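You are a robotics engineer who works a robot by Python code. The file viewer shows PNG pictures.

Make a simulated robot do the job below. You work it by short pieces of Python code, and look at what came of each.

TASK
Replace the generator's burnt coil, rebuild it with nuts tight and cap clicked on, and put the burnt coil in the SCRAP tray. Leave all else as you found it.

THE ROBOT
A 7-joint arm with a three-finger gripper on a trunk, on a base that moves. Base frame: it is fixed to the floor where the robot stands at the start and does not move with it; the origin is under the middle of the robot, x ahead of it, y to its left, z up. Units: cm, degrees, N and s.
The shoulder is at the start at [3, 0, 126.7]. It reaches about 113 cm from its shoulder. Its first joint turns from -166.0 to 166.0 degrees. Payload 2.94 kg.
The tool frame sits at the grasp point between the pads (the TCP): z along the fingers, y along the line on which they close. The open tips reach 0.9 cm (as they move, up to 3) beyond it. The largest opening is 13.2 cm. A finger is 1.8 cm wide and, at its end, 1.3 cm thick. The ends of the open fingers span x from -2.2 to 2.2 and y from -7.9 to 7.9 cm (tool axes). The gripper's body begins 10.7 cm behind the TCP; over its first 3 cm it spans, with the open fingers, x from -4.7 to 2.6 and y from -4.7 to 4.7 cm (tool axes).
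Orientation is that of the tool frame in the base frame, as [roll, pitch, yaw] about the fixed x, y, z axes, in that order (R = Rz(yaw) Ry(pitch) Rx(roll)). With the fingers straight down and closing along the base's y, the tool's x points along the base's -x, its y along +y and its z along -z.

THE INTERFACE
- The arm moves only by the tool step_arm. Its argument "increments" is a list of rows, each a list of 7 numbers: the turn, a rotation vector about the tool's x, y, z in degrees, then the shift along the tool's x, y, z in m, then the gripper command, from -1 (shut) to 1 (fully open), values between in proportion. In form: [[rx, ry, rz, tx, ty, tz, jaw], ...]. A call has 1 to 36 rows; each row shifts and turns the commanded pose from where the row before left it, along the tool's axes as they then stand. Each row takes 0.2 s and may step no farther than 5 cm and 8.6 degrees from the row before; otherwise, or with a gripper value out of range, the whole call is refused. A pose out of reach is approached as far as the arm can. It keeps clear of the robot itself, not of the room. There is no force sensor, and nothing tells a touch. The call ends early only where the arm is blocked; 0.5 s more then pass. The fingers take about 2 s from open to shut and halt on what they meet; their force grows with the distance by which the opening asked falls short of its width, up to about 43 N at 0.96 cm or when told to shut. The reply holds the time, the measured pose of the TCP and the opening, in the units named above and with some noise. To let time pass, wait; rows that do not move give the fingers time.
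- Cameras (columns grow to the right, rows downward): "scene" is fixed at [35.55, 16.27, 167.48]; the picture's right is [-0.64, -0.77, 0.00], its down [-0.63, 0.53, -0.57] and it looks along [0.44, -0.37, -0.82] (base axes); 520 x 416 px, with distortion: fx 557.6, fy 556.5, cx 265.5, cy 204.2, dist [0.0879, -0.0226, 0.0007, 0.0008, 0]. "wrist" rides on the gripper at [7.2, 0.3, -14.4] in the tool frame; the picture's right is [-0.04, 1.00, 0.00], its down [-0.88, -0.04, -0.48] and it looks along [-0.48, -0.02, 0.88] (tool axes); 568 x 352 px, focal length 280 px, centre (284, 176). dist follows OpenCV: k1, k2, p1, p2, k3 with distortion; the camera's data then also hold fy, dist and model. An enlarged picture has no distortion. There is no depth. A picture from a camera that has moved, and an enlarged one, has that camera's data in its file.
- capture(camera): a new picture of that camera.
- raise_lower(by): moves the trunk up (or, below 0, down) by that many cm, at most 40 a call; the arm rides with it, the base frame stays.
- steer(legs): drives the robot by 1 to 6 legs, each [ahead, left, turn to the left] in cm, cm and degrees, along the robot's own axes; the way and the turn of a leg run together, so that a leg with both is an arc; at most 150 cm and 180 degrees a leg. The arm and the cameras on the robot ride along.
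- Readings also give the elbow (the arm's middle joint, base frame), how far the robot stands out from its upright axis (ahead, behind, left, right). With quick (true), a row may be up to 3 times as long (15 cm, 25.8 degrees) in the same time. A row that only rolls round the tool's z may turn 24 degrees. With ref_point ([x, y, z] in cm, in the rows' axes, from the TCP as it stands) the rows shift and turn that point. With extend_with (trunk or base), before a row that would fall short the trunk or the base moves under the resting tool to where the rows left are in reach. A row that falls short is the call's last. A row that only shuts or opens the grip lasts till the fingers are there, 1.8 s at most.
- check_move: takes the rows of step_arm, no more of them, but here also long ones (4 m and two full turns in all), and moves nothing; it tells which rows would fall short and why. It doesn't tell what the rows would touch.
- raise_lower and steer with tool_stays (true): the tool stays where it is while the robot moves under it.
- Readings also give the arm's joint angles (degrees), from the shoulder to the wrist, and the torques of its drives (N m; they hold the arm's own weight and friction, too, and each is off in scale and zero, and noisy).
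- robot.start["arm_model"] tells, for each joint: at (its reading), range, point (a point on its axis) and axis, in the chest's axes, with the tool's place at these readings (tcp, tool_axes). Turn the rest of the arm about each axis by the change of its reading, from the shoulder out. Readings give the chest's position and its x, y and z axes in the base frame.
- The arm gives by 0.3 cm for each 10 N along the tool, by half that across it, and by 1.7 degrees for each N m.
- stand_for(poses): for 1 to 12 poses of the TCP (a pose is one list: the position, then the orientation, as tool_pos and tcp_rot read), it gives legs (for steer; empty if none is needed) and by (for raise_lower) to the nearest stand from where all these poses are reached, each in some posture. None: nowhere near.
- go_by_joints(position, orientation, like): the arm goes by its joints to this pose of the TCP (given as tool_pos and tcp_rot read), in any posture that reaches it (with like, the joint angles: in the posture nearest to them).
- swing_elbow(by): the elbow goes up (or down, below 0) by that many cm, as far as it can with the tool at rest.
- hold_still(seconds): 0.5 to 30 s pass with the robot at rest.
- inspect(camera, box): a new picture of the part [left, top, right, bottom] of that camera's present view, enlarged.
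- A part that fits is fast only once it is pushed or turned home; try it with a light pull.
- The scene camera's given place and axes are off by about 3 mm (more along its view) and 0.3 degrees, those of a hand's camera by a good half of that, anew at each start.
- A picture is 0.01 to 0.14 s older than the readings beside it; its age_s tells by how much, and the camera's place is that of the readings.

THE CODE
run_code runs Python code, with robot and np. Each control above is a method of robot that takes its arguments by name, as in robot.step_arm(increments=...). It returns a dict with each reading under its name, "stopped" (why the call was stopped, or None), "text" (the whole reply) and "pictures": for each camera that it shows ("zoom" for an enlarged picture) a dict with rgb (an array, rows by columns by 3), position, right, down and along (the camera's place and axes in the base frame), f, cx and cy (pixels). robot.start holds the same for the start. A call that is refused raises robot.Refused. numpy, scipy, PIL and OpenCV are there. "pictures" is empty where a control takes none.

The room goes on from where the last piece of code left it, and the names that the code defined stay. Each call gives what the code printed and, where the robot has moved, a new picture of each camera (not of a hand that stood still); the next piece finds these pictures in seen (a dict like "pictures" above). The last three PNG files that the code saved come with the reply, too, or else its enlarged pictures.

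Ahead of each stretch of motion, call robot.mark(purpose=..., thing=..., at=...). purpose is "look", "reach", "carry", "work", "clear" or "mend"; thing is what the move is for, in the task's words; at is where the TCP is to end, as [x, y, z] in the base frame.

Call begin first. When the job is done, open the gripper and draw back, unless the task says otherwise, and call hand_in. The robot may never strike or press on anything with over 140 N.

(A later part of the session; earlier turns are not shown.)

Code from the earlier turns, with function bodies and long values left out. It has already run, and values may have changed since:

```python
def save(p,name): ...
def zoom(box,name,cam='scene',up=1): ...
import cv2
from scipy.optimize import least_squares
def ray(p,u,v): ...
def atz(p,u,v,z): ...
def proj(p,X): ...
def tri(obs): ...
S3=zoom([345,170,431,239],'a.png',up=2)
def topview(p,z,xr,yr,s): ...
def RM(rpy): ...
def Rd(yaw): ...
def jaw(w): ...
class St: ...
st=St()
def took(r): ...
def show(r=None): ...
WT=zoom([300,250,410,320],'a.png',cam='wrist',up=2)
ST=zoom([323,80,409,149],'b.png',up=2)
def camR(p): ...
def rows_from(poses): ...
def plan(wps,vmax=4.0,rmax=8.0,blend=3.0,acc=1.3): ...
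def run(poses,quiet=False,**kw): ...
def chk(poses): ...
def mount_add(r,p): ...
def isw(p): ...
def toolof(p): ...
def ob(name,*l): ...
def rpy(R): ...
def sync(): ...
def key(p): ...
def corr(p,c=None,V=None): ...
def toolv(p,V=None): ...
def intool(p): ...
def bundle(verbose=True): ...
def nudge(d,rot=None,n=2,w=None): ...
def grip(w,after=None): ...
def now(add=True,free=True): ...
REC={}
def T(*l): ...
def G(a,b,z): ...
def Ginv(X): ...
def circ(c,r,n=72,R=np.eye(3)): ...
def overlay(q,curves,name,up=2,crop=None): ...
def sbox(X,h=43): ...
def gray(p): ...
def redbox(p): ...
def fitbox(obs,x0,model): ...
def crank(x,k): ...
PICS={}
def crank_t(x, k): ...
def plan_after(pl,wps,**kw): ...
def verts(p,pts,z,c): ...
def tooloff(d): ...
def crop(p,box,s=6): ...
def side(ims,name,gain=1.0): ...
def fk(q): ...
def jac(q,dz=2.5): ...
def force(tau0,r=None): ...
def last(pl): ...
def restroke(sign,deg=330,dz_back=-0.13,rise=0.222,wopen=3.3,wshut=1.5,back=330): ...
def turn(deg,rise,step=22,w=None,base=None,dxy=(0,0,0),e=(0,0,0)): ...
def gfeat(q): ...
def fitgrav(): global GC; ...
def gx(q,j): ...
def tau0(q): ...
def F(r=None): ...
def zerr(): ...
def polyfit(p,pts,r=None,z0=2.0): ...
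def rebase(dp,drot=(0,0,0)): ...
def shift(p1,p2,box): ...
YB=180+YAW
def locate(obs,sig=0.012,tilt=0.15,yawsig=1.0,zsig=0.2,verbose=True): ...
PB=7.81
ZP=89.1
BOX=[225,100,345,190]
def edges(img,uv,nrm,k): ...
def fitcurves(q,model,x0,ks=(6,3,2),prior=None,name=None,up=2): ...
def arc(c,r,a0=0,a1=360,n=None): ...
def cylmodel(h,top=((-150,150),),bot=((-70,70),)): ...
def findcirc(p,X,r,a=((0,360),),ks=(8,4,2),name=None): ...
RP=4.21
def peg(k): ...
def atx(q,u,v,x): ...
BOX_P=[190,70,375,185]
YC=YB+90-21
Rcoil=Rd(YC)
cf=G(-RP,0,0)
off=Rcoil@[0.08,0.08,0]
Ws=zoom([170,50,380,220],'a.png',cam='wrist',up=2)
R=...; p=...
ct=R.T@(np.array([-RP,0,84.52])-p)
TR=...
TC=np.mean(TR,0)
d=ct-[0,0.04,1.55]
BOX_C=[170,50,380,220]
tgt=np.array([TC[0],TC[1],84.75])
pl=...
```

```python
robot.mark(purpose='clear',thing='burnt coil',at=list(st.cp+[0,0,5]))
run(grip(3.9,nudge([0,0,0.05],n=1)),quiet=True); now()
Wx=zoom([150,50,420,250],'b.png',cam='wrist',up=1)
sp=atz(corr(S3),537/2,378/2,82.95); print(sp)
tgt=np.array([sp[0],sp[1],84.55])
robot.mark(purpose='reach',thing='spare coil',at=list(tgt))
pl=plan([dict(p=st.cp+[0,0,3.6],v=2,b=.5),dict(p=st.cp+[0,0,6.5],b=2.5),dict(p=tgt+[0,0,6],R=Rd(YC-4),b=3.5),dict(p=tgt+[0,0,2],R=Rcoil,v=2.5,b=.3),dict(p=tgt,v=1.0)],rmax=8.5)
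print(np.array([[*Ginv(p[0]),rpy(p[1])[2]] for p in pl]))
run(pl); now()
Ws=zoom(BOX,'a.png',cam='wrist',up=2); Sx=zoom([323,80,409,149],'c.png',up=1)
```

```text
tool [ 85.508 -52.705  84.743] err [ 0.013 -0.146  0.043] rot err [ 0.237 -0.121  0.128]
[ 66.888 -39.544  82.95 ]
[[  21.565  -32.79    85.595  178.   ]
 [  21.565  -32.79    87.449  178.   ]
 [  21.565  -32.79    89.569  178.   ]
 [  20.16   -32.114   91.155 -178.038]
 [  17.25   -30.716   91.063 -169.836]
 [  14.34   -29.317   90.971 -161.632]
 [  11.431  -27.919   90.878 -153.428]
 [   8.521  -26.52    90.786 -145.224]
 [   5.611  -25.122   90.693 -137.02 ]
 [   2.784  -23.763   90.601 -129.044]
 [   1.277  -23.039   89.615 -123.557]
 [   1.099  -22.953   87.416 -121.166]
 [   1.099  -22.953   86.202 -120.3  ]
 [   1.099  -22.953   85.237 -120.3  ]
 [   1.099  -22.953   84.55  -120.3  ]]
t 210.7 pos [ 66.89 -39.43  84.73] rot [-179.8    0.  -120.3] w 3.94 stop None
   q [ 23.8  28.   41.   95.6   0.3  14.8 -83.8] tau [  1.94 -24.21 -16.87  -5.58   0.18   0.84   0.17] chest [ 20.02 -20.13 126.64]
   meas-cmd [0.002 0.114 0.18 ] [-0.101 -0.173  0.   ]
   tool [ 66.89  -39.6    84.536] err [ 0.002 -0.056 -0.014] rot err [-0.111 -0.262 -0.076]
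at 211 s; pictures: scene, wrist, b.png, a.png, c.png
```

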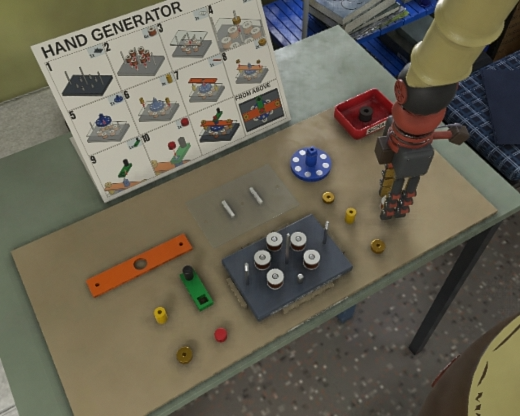

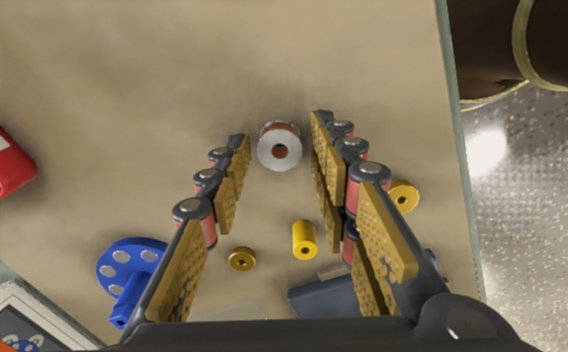

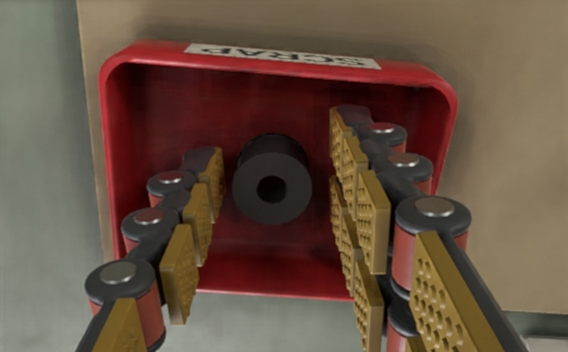

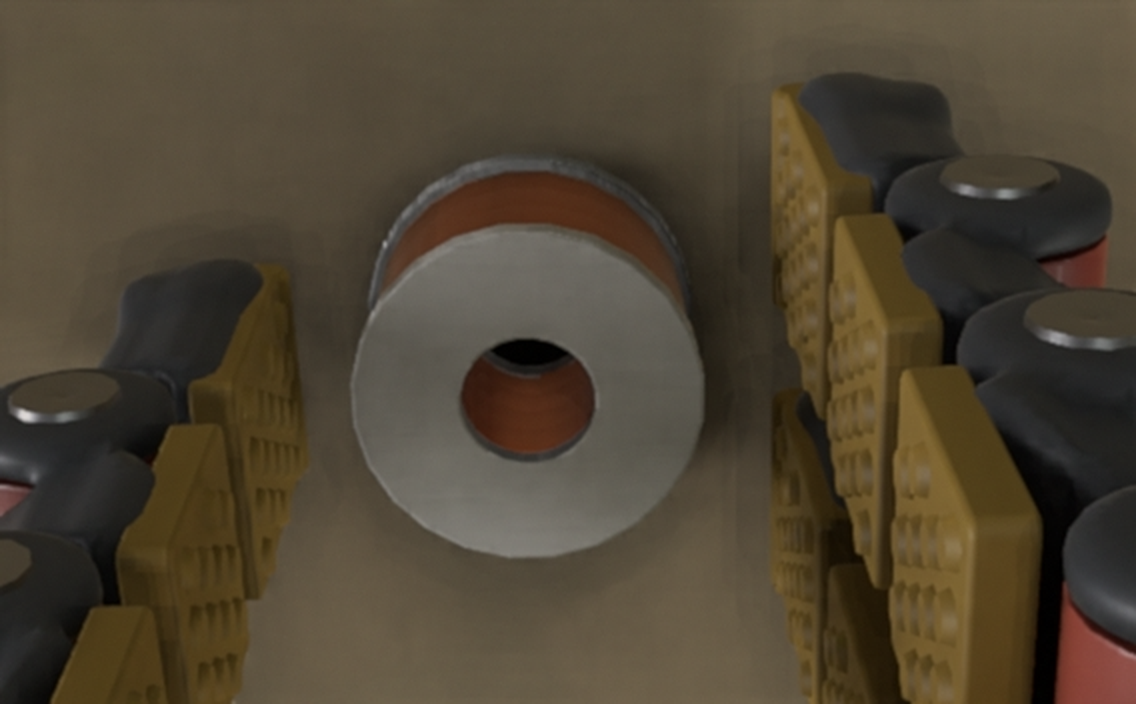

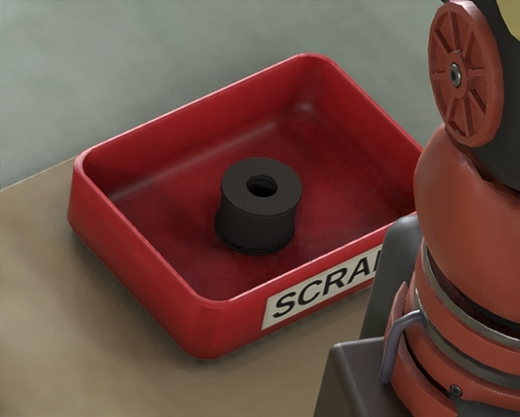

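```python
pc=PICS['coil_on']
p,R=locate([(pc,593,437,peg('F')),(pc,350,272,peg('FR')),(pc,97,385,peg('BR')),(pc,120,625,peg('B')),(pc,567,667,peg('FL'))])
for k in ['FR','BR','FL']:
    c=R.T@(np.array([*peg(k)[:2],84.52])-p); print(k,c,fitcurves(intool(pc),lambda x:[arc([x[0],x[1],c[2]],x[2],90,270)],[c[0],c[1],1.4],ks=(3,2)))
q=intool(Ws); c=atz(q,528/2,398/2,1.6); print(c)
x,e=fitcurves(q,lambda x:[arc(x[:3],1.4,70,290),arc(x[:3]+[0,0,x[3]],1.4,-65,65)],[*c,2.0],ks=(5,3,2),name='a.png'); print(x,e)
```

```text
tool in generator [-4.213 -0.108 85.96 ] [-179.934   -0.102 -110.944] corr [-0.136  0.094 -0.037 -0.109 -0.067  0.164] res [ 0.018  0.     0.003  0.003 -0.009  0.002  0.005  0.005 -0.016 -0.011]
FR [ 2.548 -3.232  1.448] (array([ 2.592, -3.184,  1.411]), 0.11046611535608933)
BR [ 1.043 -7.164  1.45 ] (array([ 1.097, -7.083,  1.407]), 0.15992982089438285)
FL [-4.262 -0.626  1.433] (array([-4.165, -0.597,  1.405]), 0.0543934145069358)
[ 0.24  -0.036  1.6  ]
[ 0.127 -0.043  1.807  1.956] 0.253636285148495
at 211 s; pictures: a.png
```

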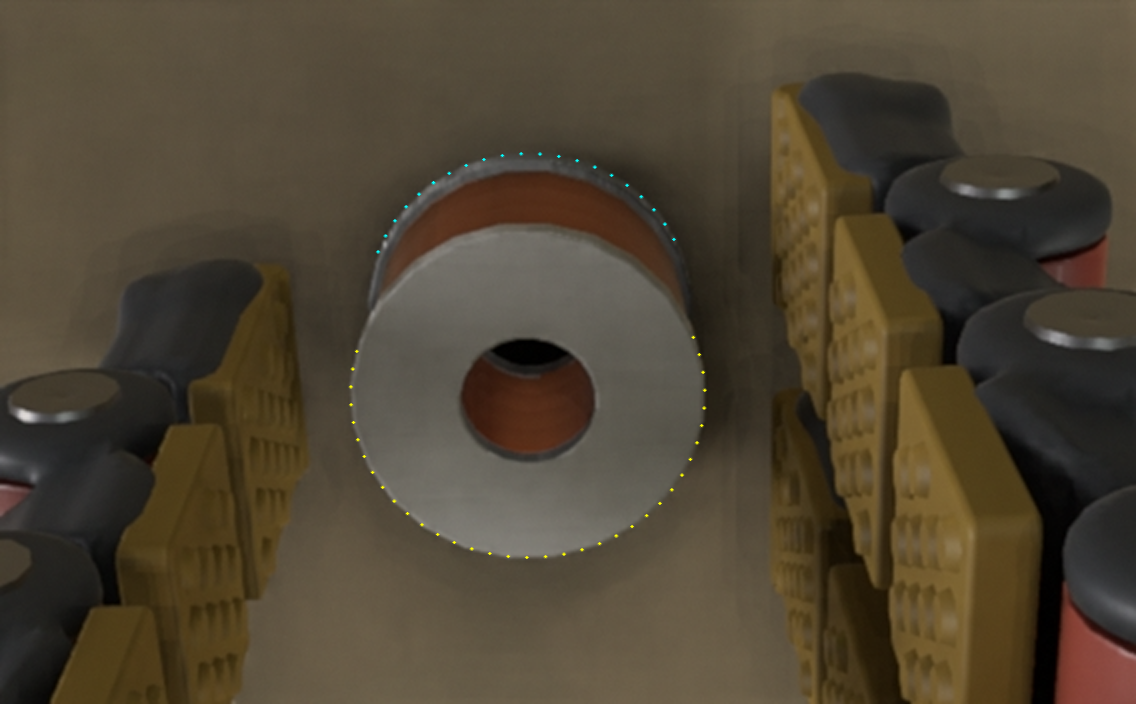

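```python
run(grip(2.0,nudge([0.14,-0.08,0.27]))); now(free=False)
Wg=zoom(BOX,'b.png',cam='wrist',up=1)
robot.mark(purpose='carry',thing='spare coil',at=list(cf+[0,0,86]))
hv=REC['coil_on'][0]+[0,0,2.25]
pl=plan([dict(p=st.cp+[0,0,3],b=1.5),dict(p=G(-1,-19,94.5),b=4),dict(p=hv+G(-0.3,-0.5,7.4)-G(0,0,0),R=Rcoil,b=3),dict(p=hv+[0,0,3],v=2.5,b=1),dict(p=hv,v=1.3)])
print(np.array([[*Ginv(p[0]),rpy(p[1])[2]] for p in pl]))
run(pl); now(); print(F())
Ws=zoom(BOX_C,'a.png',cam='wrist',up=2); Wg=zoom(BOX,'c.png',cam='wrist',up=2)
```

```text
t 212.2 pos [ 66.81 -39.58  84.29] rot [-179.9    0.  -120.4] w 2.61 stop None
   q [ 24.   28.4  41.1  95.3   0.3  14.9 -84. ] tau [  0.86 -24.41 -17.59  -6.03   0.05   0.75   0.31] chest [ 20.04 -20.14 126.64]
   meas-cmd [-0.076  0.125  0.01 ] [-0.051 -0.086 -0.1  ]
   tool [ 66.71 -39.65  84.35] err [-0.176  0.055  0.07 ] rot err [-0.064 -0.094 -0.106]
[[   1.124  -23.113   85.159 -120.3  ]
 [   1.033  -22.937   87.204 -120.3  ]
 [   0.314  -21.544   90.034 -120.3  ]
 [  -0.64   -19.416   93.033 -120.3  ]
 [  -1.518  -16.115   94.634 -120.3  ]
 [  -2.216  -12.376   94.948 -120.3  ]
 [  -2.904   -8.629   95.202 -120.3  ]
 [  -3.593   -4.881   95.456 -120.3  ]
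 [  -4.163   -1.676   95.467 -120.3  ]
 [  -4.222   -0.399   93.572 -120.3  ]
 [  -4.096   -0.189   91.573 -120.3  ]
 [  -4.07    -0.146   90.316 -120.3  ]
 [  -4.07    -0.146   89.075 -120.3  ]
 [  -4.07    -0.146   88.342 -120.3  ]]
t 216.3 pos [ 65.49 -16.24  88.5 ] rot [-179.8   -0.1 -120.4] w 2.61 stop None
   q [ -5.1  19.3  43.  104.6  -0.5  12.7 -54.1] tau [  2.13 -21.34 -16.45  -5.25   0.     0.69   0.27] chest [ 20.12 -19.88 126.77]
   meas-cmd [ 0.018 -0.039  0.158] [-0.187 -0.122 -0.1  ]
   tool [ 65.436 -16.287  88.288] err [-0.036 -0.086 -0.054] rot err [-0.211 -0.156 -0.105]
[-0.163  2.29   1.158]
at 216 s; pictures: scene, wrist, b.png, a.png, c.png
```

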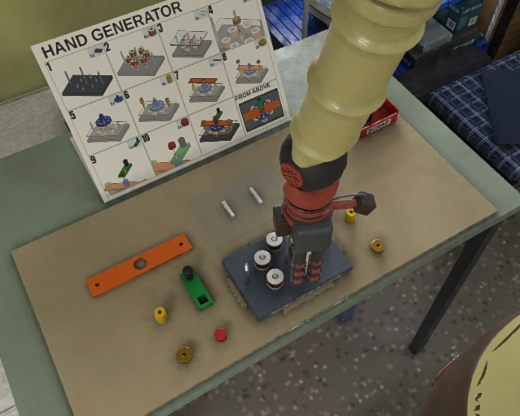

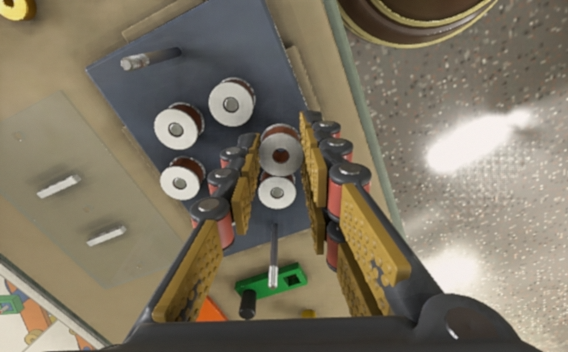

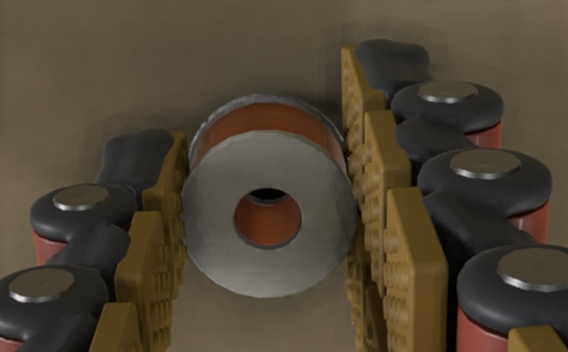

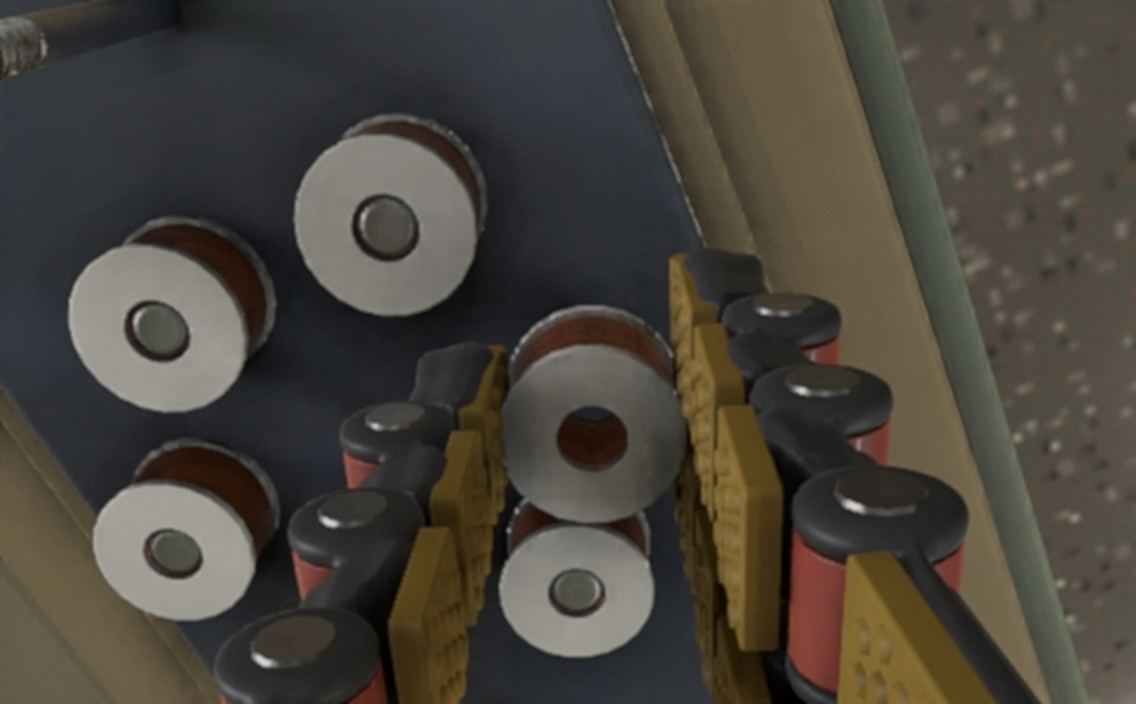

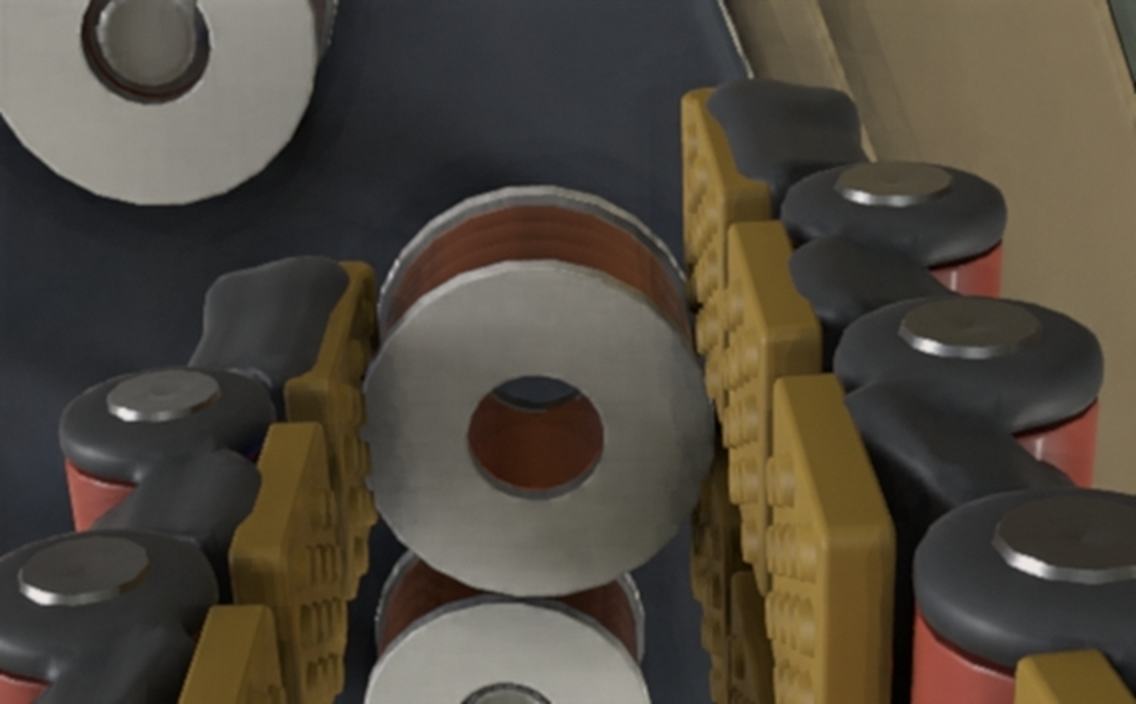

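```python
p,R=locate([(Ws,386,227,peg('FR')),(Ws,159,329,peg('BR')),(Ws,175,552,peg('B')),(Ws,576,592,peg('FL'))])
pk=R.T@(np.array(peg('F'))-p); print('peg top in tool',pk)
q=intool(Wg); c=atz(q,537/2,437/2,1.5); print(c)
x,e=fitcurves(q,lambda x:[arc(x[:3],1.4,115,245),arc(x[:3]+[0,0,1.96],1.4,-55,55),arc(x[:3],0.53,-80,80)],c,ks=(4,2),name='a.png'); print(x,e)
print('burnt coil was at',atz(intool(pc),594/2,438/2,1.55))
```

```text
tool in generator [-4.092 -0.118 88.262] [-179.653   -0.176 -110.947] corr [-0.     0.118 -0.026 -0.106 -0.074  0.159] res [ 0.008  0.005 -0.003  0.011 -0.012 -0.006  0.007 -0.011]
peg top in tool [-0.081  0.177  3.971]
[-0.051  0.021  1.5  ]
[-0.027  0.011  1.416] 0.15486655330605192
burnt coil was at [-0.066  0.036  1.55 ]
at 216 s; pictures: a.png
```

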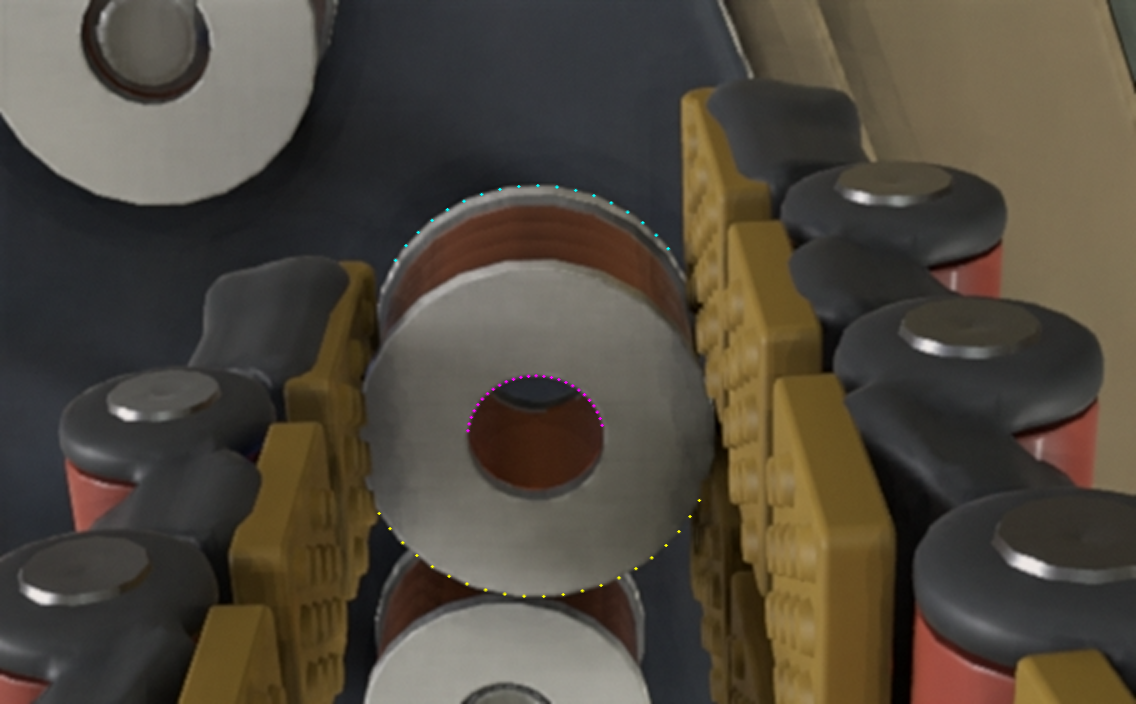

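```python
def track(p0,p1,u,v,h=14):
    """where the patch at (u,v) (2x px) of picture p0 is in p1 (same box)"""
    a=cv2.GaussianBlur(gray(p0),(0,0),.8);b=cv2.GaussianBlur(gray(p1),(0,0),.8); x,y=int(round(u/2)),int(round(v/2)); S=22
    x0,x1,y0,y1=max(x-h,0),min(x+h,a.shape[1]),max(y-h,0),min(y+h,a.shape[0]); t=a[y0:y1,x0:x1]
    X0,Y0=max(x0-S,0),max(y0-S,0); m=cv2.matchTemplate(b[Y0:y1+S,X0:x1+S],t,cv2.TM_CCOEFF_NORMED); j,i=np.unravel_index(m.argmax(),m.shape)
    sub=lambda l,c,r:0.5*(l-r)/(l-2*c+r)
    dx=sub(*m[j,i-1:i+2]) if 0<i<m.shape[1]-1 else 0; dy=sub(*m[j-1:j+2,i]) if 0<j<m.shape[0]-1 else 0
    return u+2*(X0+i+dx-x0),v+2*(Y0+j+dy-y0),float(m.max())
def relocate(obs,boxes,h=22):
    new={id(p):robot.inspect(camera='wrist',box=b)['pictures']['zoom'] for p,b in boxes}; o2=[]
    for p,u,v,X in obs:
        u2,v2,c=track(p,new[id(p)],u,v,h); o2.append((new[id(p)],u2,v2,X))
        if c<0.85: print('weak match',X,c)
    return o2
obs=[(Ws,386,227,peg('FR')),(Ws,159,329,peg('BR')),(Ws,175,552,peg('B')),(Ws,576,592,peg('FL'))]
run(nudge([-0.045,0.16,0.25]),quiet=True); now()
o2=relocate(obs,[(Ws,BOX_C)]); p,R=locate(o2); print('peg top in tool',R.T@(np.array(peg('F'))-p))
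```

```text
tool [ 65.312 -16.052  88.024] err [-0.044  0.029 -0.069] rot err [-0.133 -0.113 -0.169]
tool in generator [-4.232 -0.045 88.043] [-179.691   -0.137 -110.944] corr [ 0.02  -0.02   0.019 -0.125 -0.106  0.225] res [ 0.011  0.005 -0.003  0.013 -0.015 -0.006  0.008 -0.013]
peg top in tool [-0.059  0.016  3.753]
at 217 s; pictures: scene, wrist, 360_zoom.png
```

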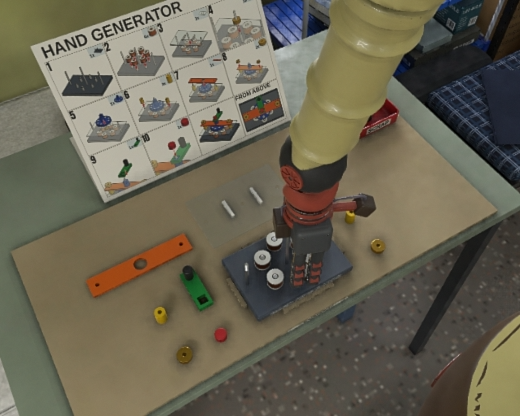

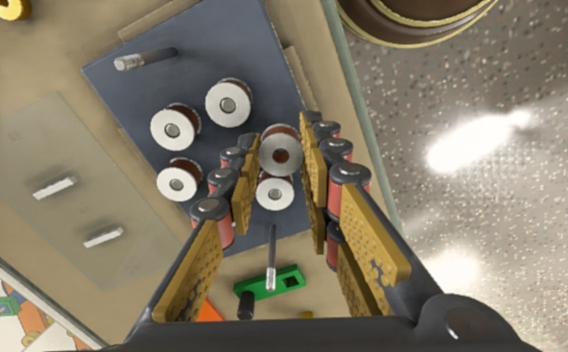

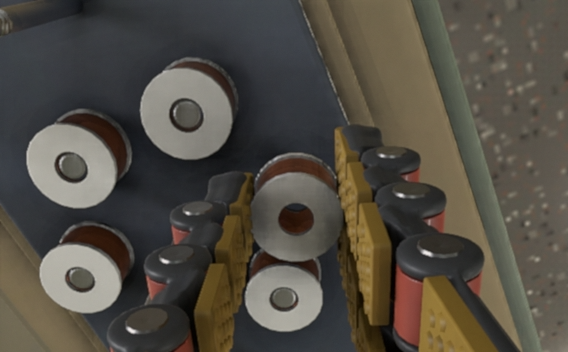

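```python
def down(dz,v=0.5,w=None): 
    d=dict(p=st.cp+[0,0,-dz],v=v)
    if w is not None: d['w']=w
    return plan([d])
run(down(0.8,0.35),quiet=True); now(free=False); f=F(); print(f)
if f[2]<4 and zerr()<0.22:
    run(down(1.33,0.5),quiet=True); now(free=False); print(F())
Ws=zoom(BOX_C,'a.png',cam='wrist',up=2)
```

```text
tool [ 65.306 -16.126  87.281] err [-0.05  -0.044 -0.011] rot err [-0.281 -0.153 -0.113]
[ 0.199 -0.803 -0.307]
   tool [ 65.489 -16.176  85.99 ] err [ 0.132 -0.095  0.028] rot err [-0.224 -0.054 -0.184]
[-0.894  0.538  1.304]
at 219 s; pictures: scene, wrist, a.png
```

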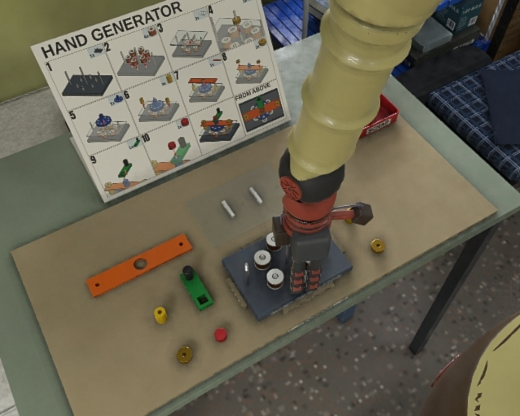

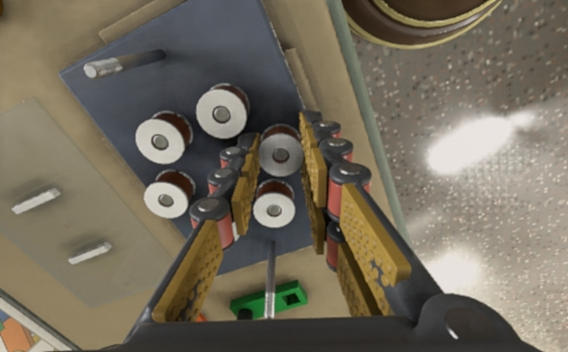

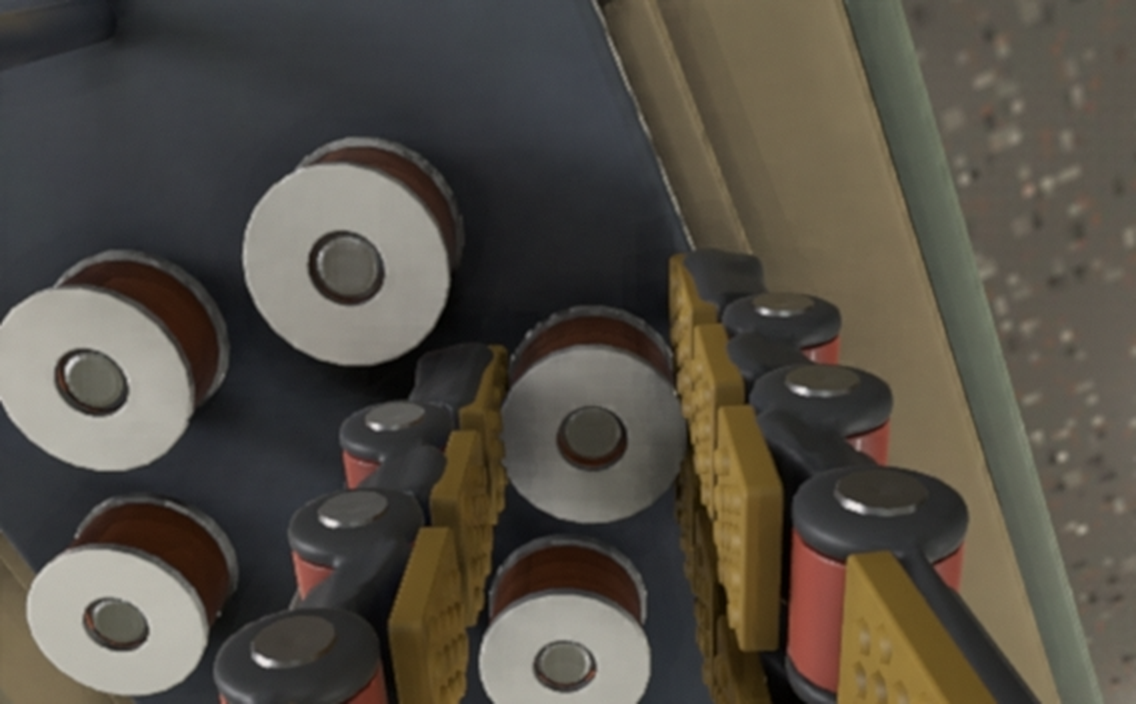

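```python
robot.mark(purpose='clear',thing='spare coil',at=list(st.cp+[0,0,9]))
run(grip(3.4,nudge([0,0,0.06],n=1)),quiet=True)
tgt=REC['pl_off'][0]+[0.05,0.03,0.04+0.35]
robot.mark(purpose='reach',thing='clear plate',at=list(tgt))
pl=plan([dict(p=st.cp+[0,0,2],v=1.5,b=.3),dict(p=G(-4.4,-0.2,94.8),v=3,b=.5),dict(p=G(-4.0,-0.2,98.2),R=Rd(YC-5),b=2.5),dict(p=tgt+[0,0,10.5],R=Rd(YB+10),b=4.5,w=7.6),dict(p=tgt+[0,0,2],R=Rd(YB),v=3,b=.3),dict(p=tgt,v=1.0)],rmax=8.5)
print(np.array([[*Ginv(p[0]),rpy(p[1])[2],p[2]] for p in pl]))
run(pl); now()
Ws=zoom([100,20,460,240],'a.png',cam='wrist',up=2); Ws2=zoom(BOX_P,'b.png',cam='wrist',up=2); S15=zoom([245,222,331,291],'c.png',up=2)
```

```text
[[  -4.204   -0.047   86.766 -120.3      3.4  ]
 [  -4.212   -0.053   88.207 -120.3      3.4  ]
 [  -4.276   -0.103   90.435 -120.3      3.4  ]
 [  -4.356   -0.166   93.268 -120.3      3.4  ]
 [  -4.233   -0.2     96.218 -122.385    3.4  ]
 [  -2.419   -0.181   97.933 -129.663    7.6  ]
 [   0.487   -0.145   97.447 -137.697    7.6  ]
 [   3.395   -0.11    96.958 -145.731    7.6  ]
 [   6.303   -0.075   96.47  -153.766    7.6  ]
 [   9.211   -0.039   95.982 -161.8      7.6  ]
 [  12.084   -0.004   95.464 -169.834    7.6  ]
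 [  14.149    0.021   94.392 -177.517    7.6  ]
 [  15.38     0.036   92.212  177.68     7.6  ]
 [  15.544    0.038   89.39   174.196    7.6  ]
 [  15.544    0.038   87.178  171.594    7.6  ]
 [  15.544    0.038   86.031  170.7      7.6  ]
 [  15.544    0.038   85.086  170.7      7.6  ]
 [  15.544    0.038   84.418  170.7      7.6  ]]
t 224.1 pos [ 84.9  -19.08  84.47] rot [-179.9    0.2  170.6] w 7.62 stop None
   q [-0.8 42.1 32.1 76.3  0.1 29.  10.1] tau [  1.11 -31.8  -19.78  -9.04   0.18   0.6    0.17] chest [ 20.3  -19.89 126.8 ]
   meas-cmd [0.041 0.11  0.052] [-0.131 -0.181 -0.1  ]
   tool [ 84.809 -19.108  84.329] err [-0.05   0.082 -0.089] rot err [ 0.002 -0.155 -0.092]
at 224 s; pictures: scene, wrist, a.png, b.png, c.png
```

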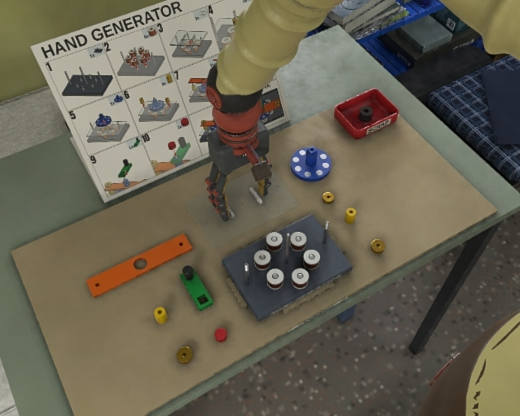

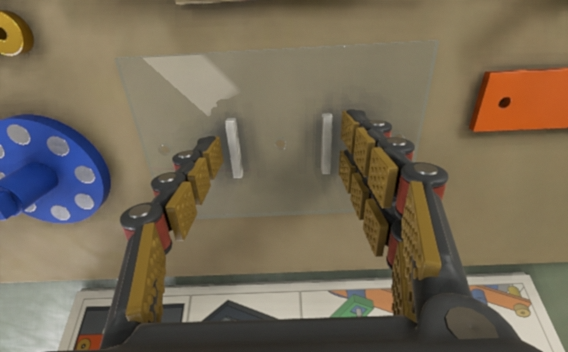

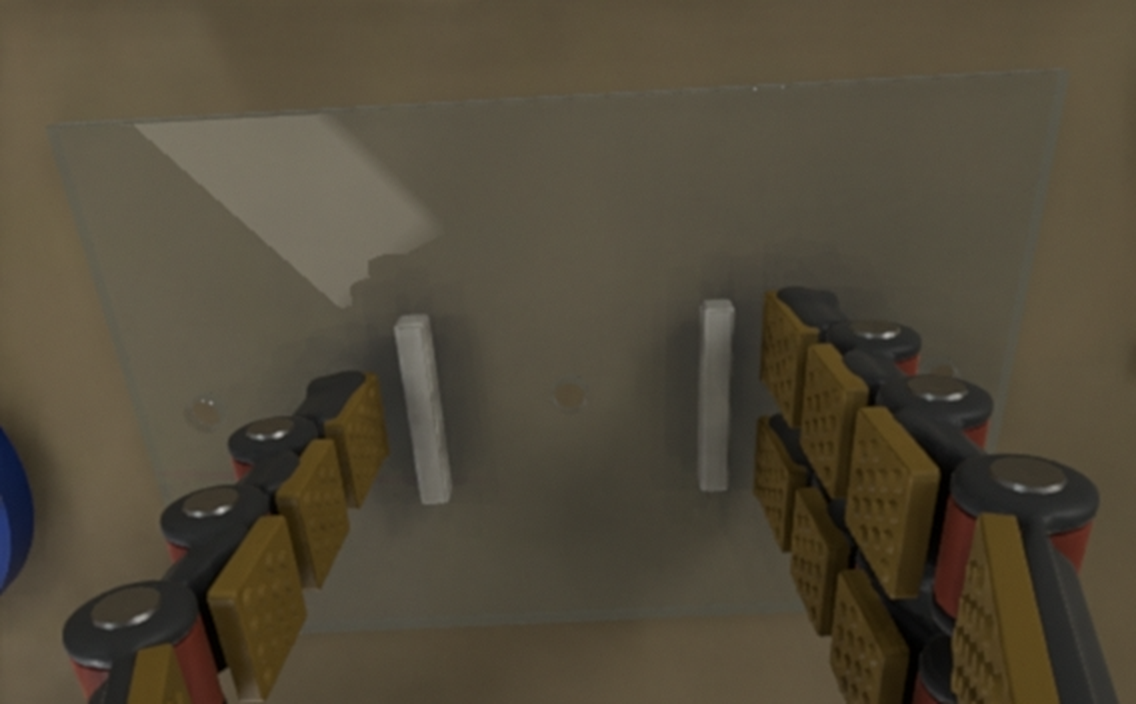

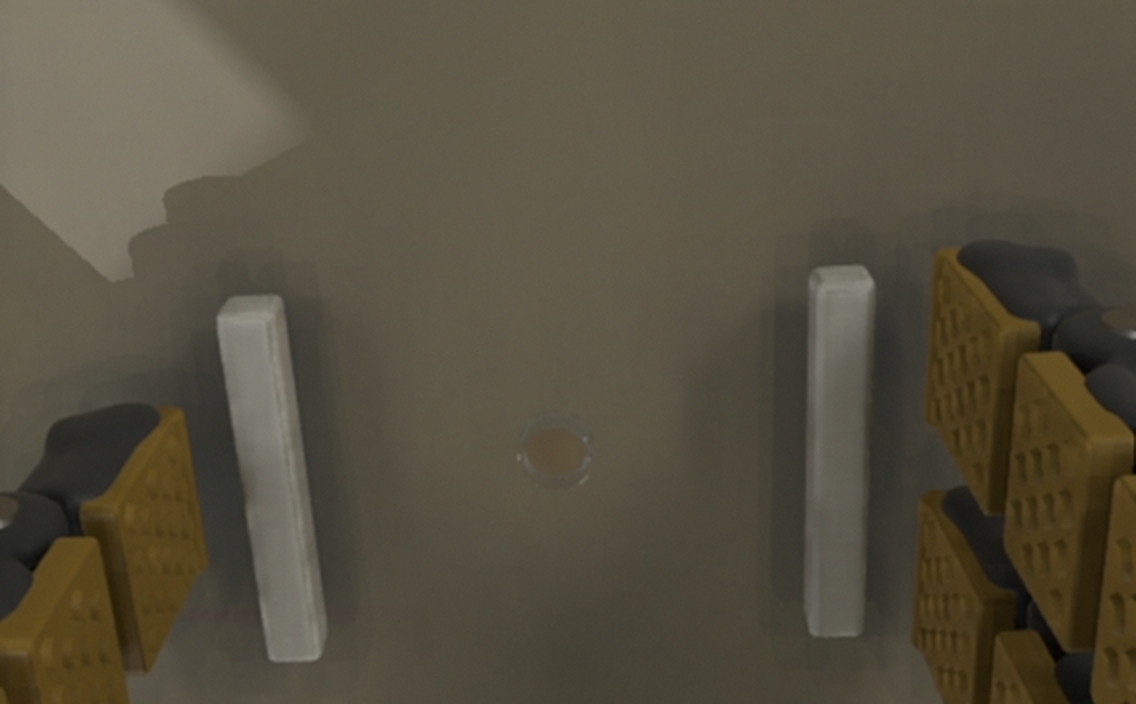

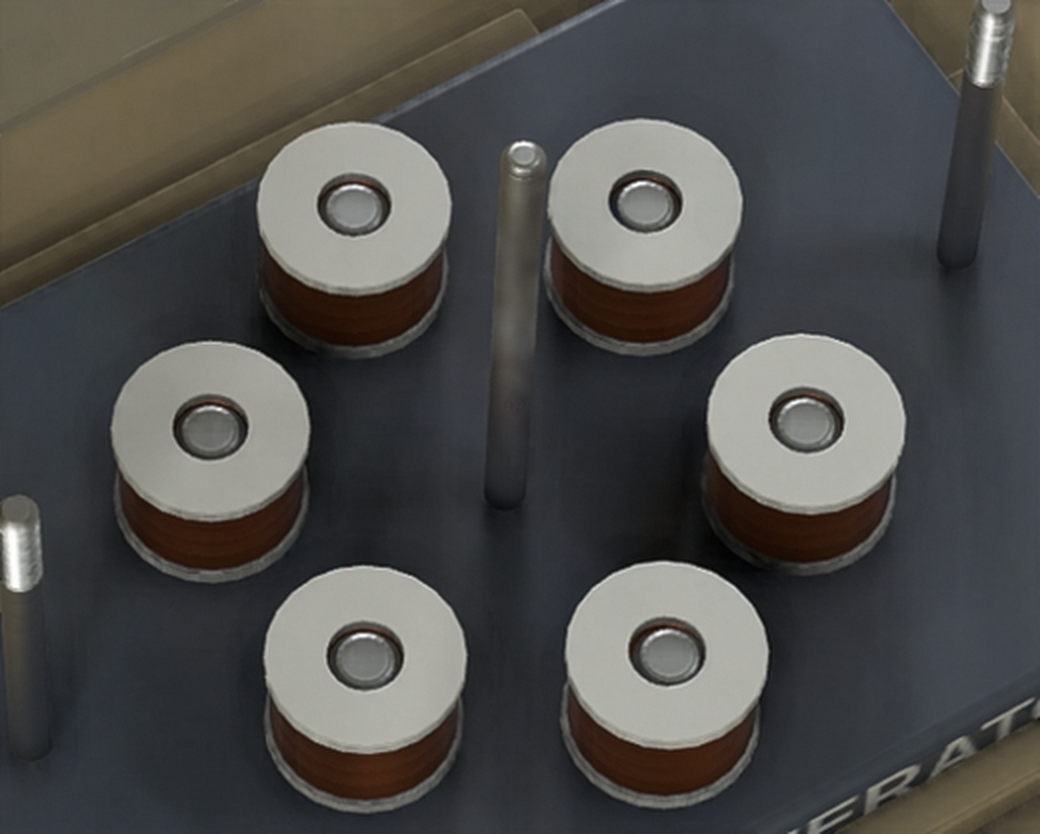

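```python
def displace(p0,p1,pts,h=12,verbose=True):
    """pts: (u,v,z in tool) in p0; rigid level displacement (dx,dy,dz,yaw) of these points as seen in p1"""
    q0,q1=intool(p0),intool(p1); X=np.array([atz(q0,u/2,v/2,z) for u,v,z in pts]); tr=np.array([track(p0,p1,u,v,h) for u,v,z in pts])
    s=least_squares(lambda x:np.r_[(proj(q1,X@RM([0,0,x[3]]).T+x[:3])-tr[:,:2]/2).ravel(),x[3]*.02],np.zeros(4))
    if verbose: print('moved',s.x,'res',s.fun,'match',tr[:,2])
    return s.x
dd=displace(PICS['pl_dn'],Ws,[(42,121,3.2),(1078,72,3.2),(412,322,2.5),(432,502,2.35),(714,309,2.5)])
dd2=displace(PICS['pl_rel'],Ws,[(40,119,3.2),(1080,70,3.2),(412,322,2.5),(432,502,2.35),(721,309,2.5),(716,492,2.35)])
```

```text
moved [-0.291 -0.115  0.461  1.769] res [ 4.515 -3.108  1.299 -5.422  0.424  2.597 -2.754  0.816 -4.162  5.821
  0.035] match [0.944 0.86  0.986 0.976 0.871]
moved [-0.074 -0.024  0.374 -0.321] res [-0.03  -0.015  0.237  0.253  0.088  0.351  0.113 -0.087 -0.561 -0.621
  0.162  0.101 -0.006] match [0.935 0.875 0.991 0.991 0.981 0.982]
at 224 s; pictures: none, as the robot has not moved
```

```python
run(grip(5.6,nudge([-0.07,-0.03,0.35],rot=[0,0,-0.3]))); now(free=False); print(F())
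Wg=zoom([100,20,460,240],'a.png',cam='wrist',up=1)
displace(PICS['pl_dn'],Wg,[(42,121,3.2),(1078,72,3.2),(412,322,2.5),(432,502,2.35),(714,309,2.5)])
Wc1=zoom([245,115,320,170],'b.png',cam='wrist',up=1); Wc2=zoom([130,120,205,175],'c.png',cam='wrist',up=1)
robot.mark(purpose='carry',thing='clear plate',at=list(G(0,0,87.75)))
hv=G(0.03,0.03,91.65+3.23+0.7)
pl=plan([dict(p=st.cp+[0,0,2],v=1.2,b=.5),dict(p=G(15.5,0,97),v=3.2,b=4),dict(p=hv+[0,0,1.6],R=Rd(YB),v=3.2,b=1.5),dict(p=hv,v=1.0)])
print(np.array([[*Ginv(p[0]),rpy(p[1])[2],p[2]] for p in pl]))
run(pl); now(); print(F())
Wh=zoom([100,20,460,240],'a.png',cam='wrist',up=2); Wh1=zoom([245,115,320,170],'b.png',cam='wrist',up=2); Sx=zoom([215,180,355,300],'c.png',up=2)
```

```text
t 225.9 pos [ 84.86 -19.27  84.26] rot [-179.8    0.1  171.1] w 6.56 stop None
   q [-0.8 42.5 32.  76.  -0.2 29.1  9.8] tau [  1.9  -31.24 -20.63  -8.77   0.36   0.63   0.14] chest [ 20.29 -19.88 126.8 ]
   meas-cmd [-0.063 -0.039  0.192] [-0.213 -0.068  0.1  ]
   tool [ 84.913 -19.169  84.13 ] err [-0.01   0.062  0.062] rot err [-0.181 -0.048  0.055]
[-0.205 -1.23   0.939]
moved [-0.154 -0.062  0.327  3.226] res [-0.54   2.512  1.291 -1.359  2.422 -2.759 -2.82  -3.802 -0.653  4.971
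  0.065] match [0.918 0.849 0.989 0.996 0.981]
[[ 15.614   0.008  84.907 171.      5.6  ]
 [ 15.613   0.008  86.057 171.      5.6  ]
 [ 15.596   0.006  87.792 171.      5.6  ]
 [ 15.567   0.004  90.632 171.      5.6  ]
 [ 15.501   0.002  93.697 171.      5.6  ]
 [ 14.129   0.003  96.333 170.987   5.6  ]
 [ 11.2     0.008  97.05  170.917   5.6  ]
 [  8.133   0.014  97.086 170.857   5.6  ]
 [  5.067   0.02   97.121 170.798   5.6  ]
 [  2.192   0.026  97.155 170.742   5.6  ]
 [  0.408   0.029  97.097 170.706   5.6  ]
 [  0.03    0.03   96.26  170.7     5.6  ]
 [  0.03    0.03   95.58  170.7     5.6  ]]
t 228.9 pos [ 69.55 -16.6   95.72] rot [179.9   0.  170.6] w 6.56 stop None
   q [ -4.1  14.6  38.2 103.2   0.3  23.8  13.3] tau [  2.1  -22.02 -18.55  -8.61   0.2    0.76   0.26] chest [ 20.07 -19.89 126.71]
   meas-cmd [0.003 0.09  0.14 ] [ 0.099 -0.016 -0.1  ]
   tool [ 69.583 -16.46   95.621] err [0.037 0.23  0.041] rot err [ 0.056  0.06  -0.141]
[ 0.139 -0.202 -1.031]
at 229 s; pictures: scene, wrist, a.png, b.png, c.png
```

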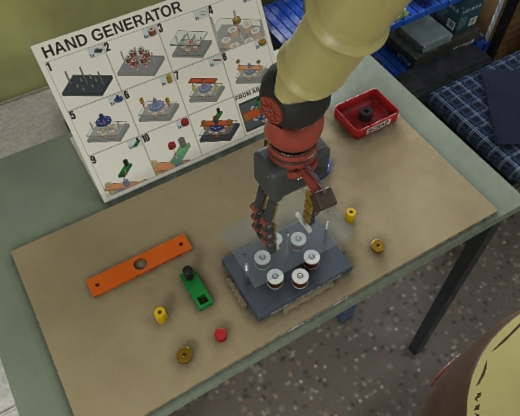

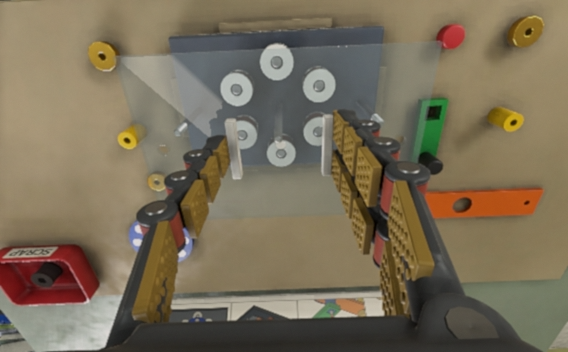

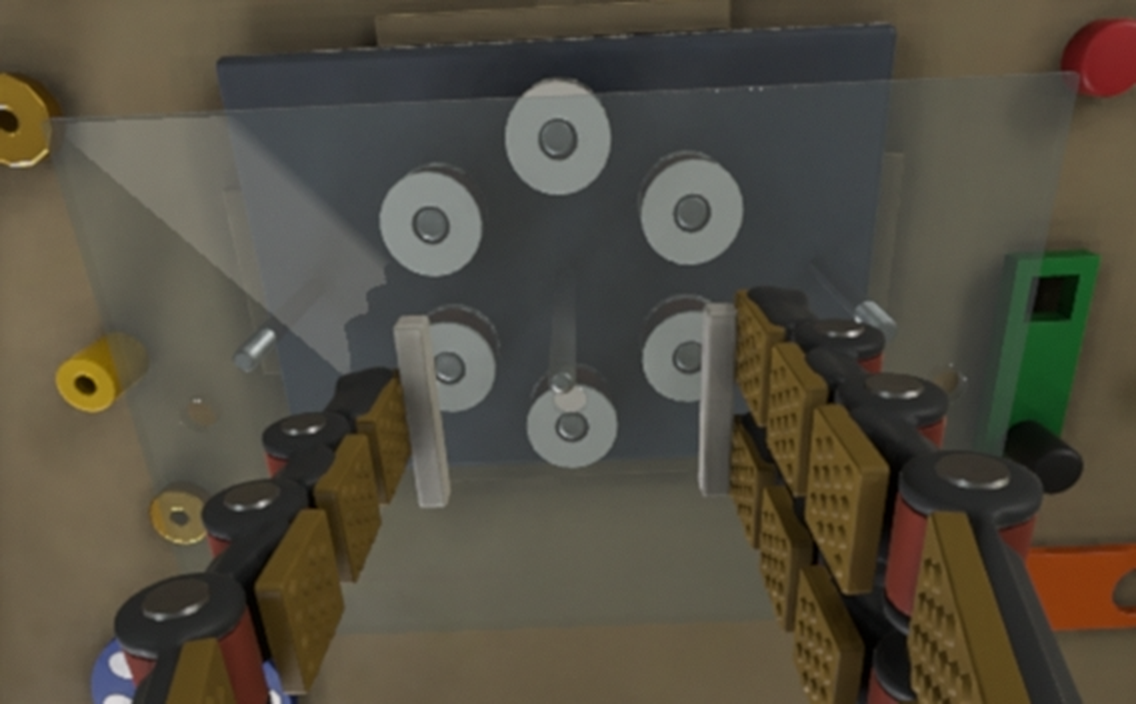

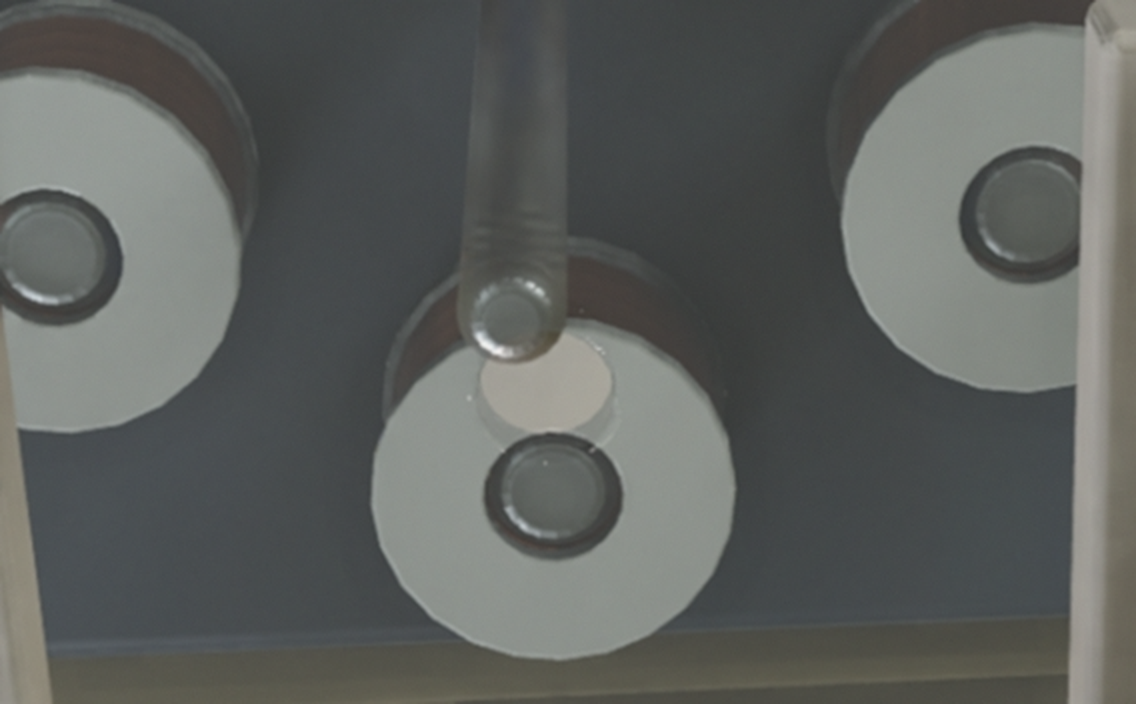

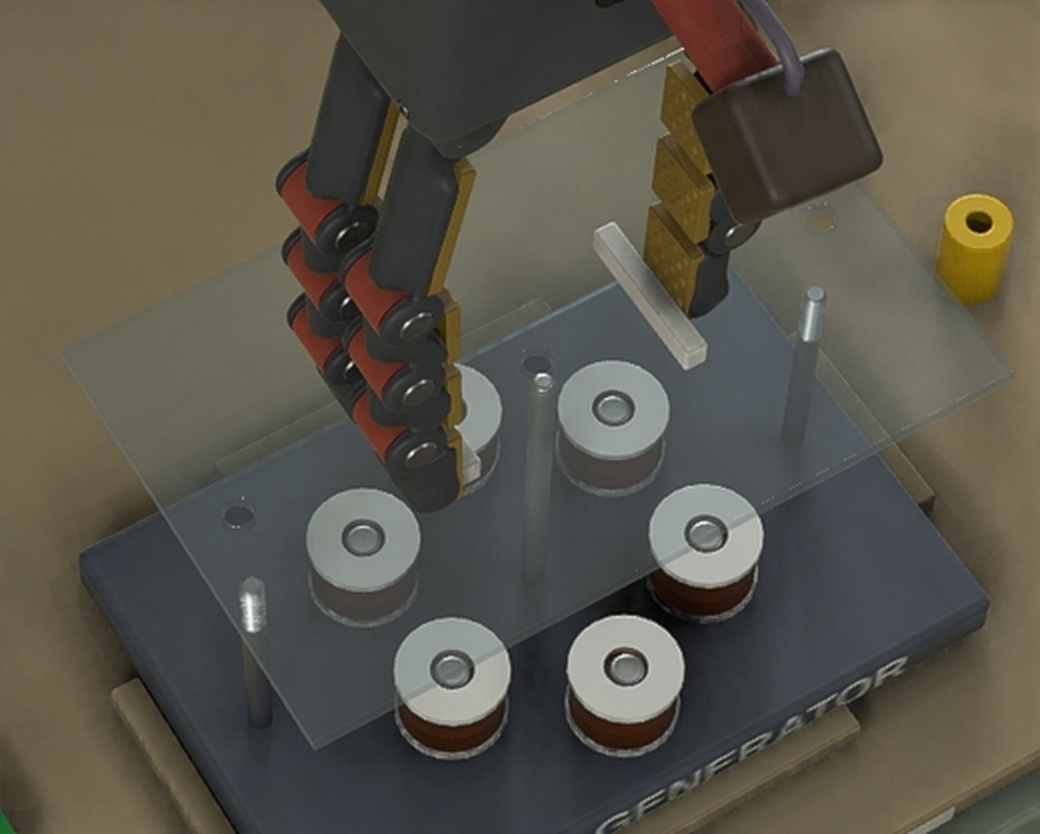

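```python
BOX_R=[130,105,225,170]
Wh2=zoom(BOX_R,'a.png',cam='wrist',up=2)
obs=[(Wh,558,138,peg('F')),(Wh,431,224,peg('FR')),(Wh,692,212,peg('FL')),(Wh1,554,494,peg('B')),(Wh1,52,254,peg('BR')),(Wh1,1029,211,peg('BL')),(Wh1,513,319,(0,0,91.65)),(Wh,243,361,(0,-PB,ZP))]
p,R=locate(obs)
for n,X in [('shaft',(0,0,91.65)),('postR',(0,-PB,ZP)),('postL',(0,PB,ZP))]: print(n,R.T@(np.array(X)-p))
print('centre hole',atz(intool(Wh1),547/2,381/2,3.07),'shaft direct',atz(intool(Wh1),513/2,319/2,p[2]-91.65))
q=intool(Wh); print([atz(q,u/2,v/2,3.07) for u,v in [(199,412),(570,398),(947,381)]])
```

```text
tool in generator [ 0.09   0.168 95.493] [179.982  -0.391 179.904] corr [ 0.06  -0.095 -0.128 -0.027  0.323  0.045] res [-0.024 -0.017  0.006  0.011  0.005  0.009 -0.005 -0.012 -0.008  0.
  0.011  0.     0.004  0.021  0.01  -0.012]
shaft [ 0.063 -0.169  3.844]
postR [ 0.033 -7.98   6.391]
postL [0.059 7.64  6.396]
centre hole [0.038 0.01  3.07 ] shaft direct [ 0.086 -0.172  3.843]
[array([ 0.086, -7.809,  3.07 ]), array([ 0.054, -0.004,  3.07 ]), array([0.083, 7.837, 3.07 ])]
at 229 s; pictures: a.png
```

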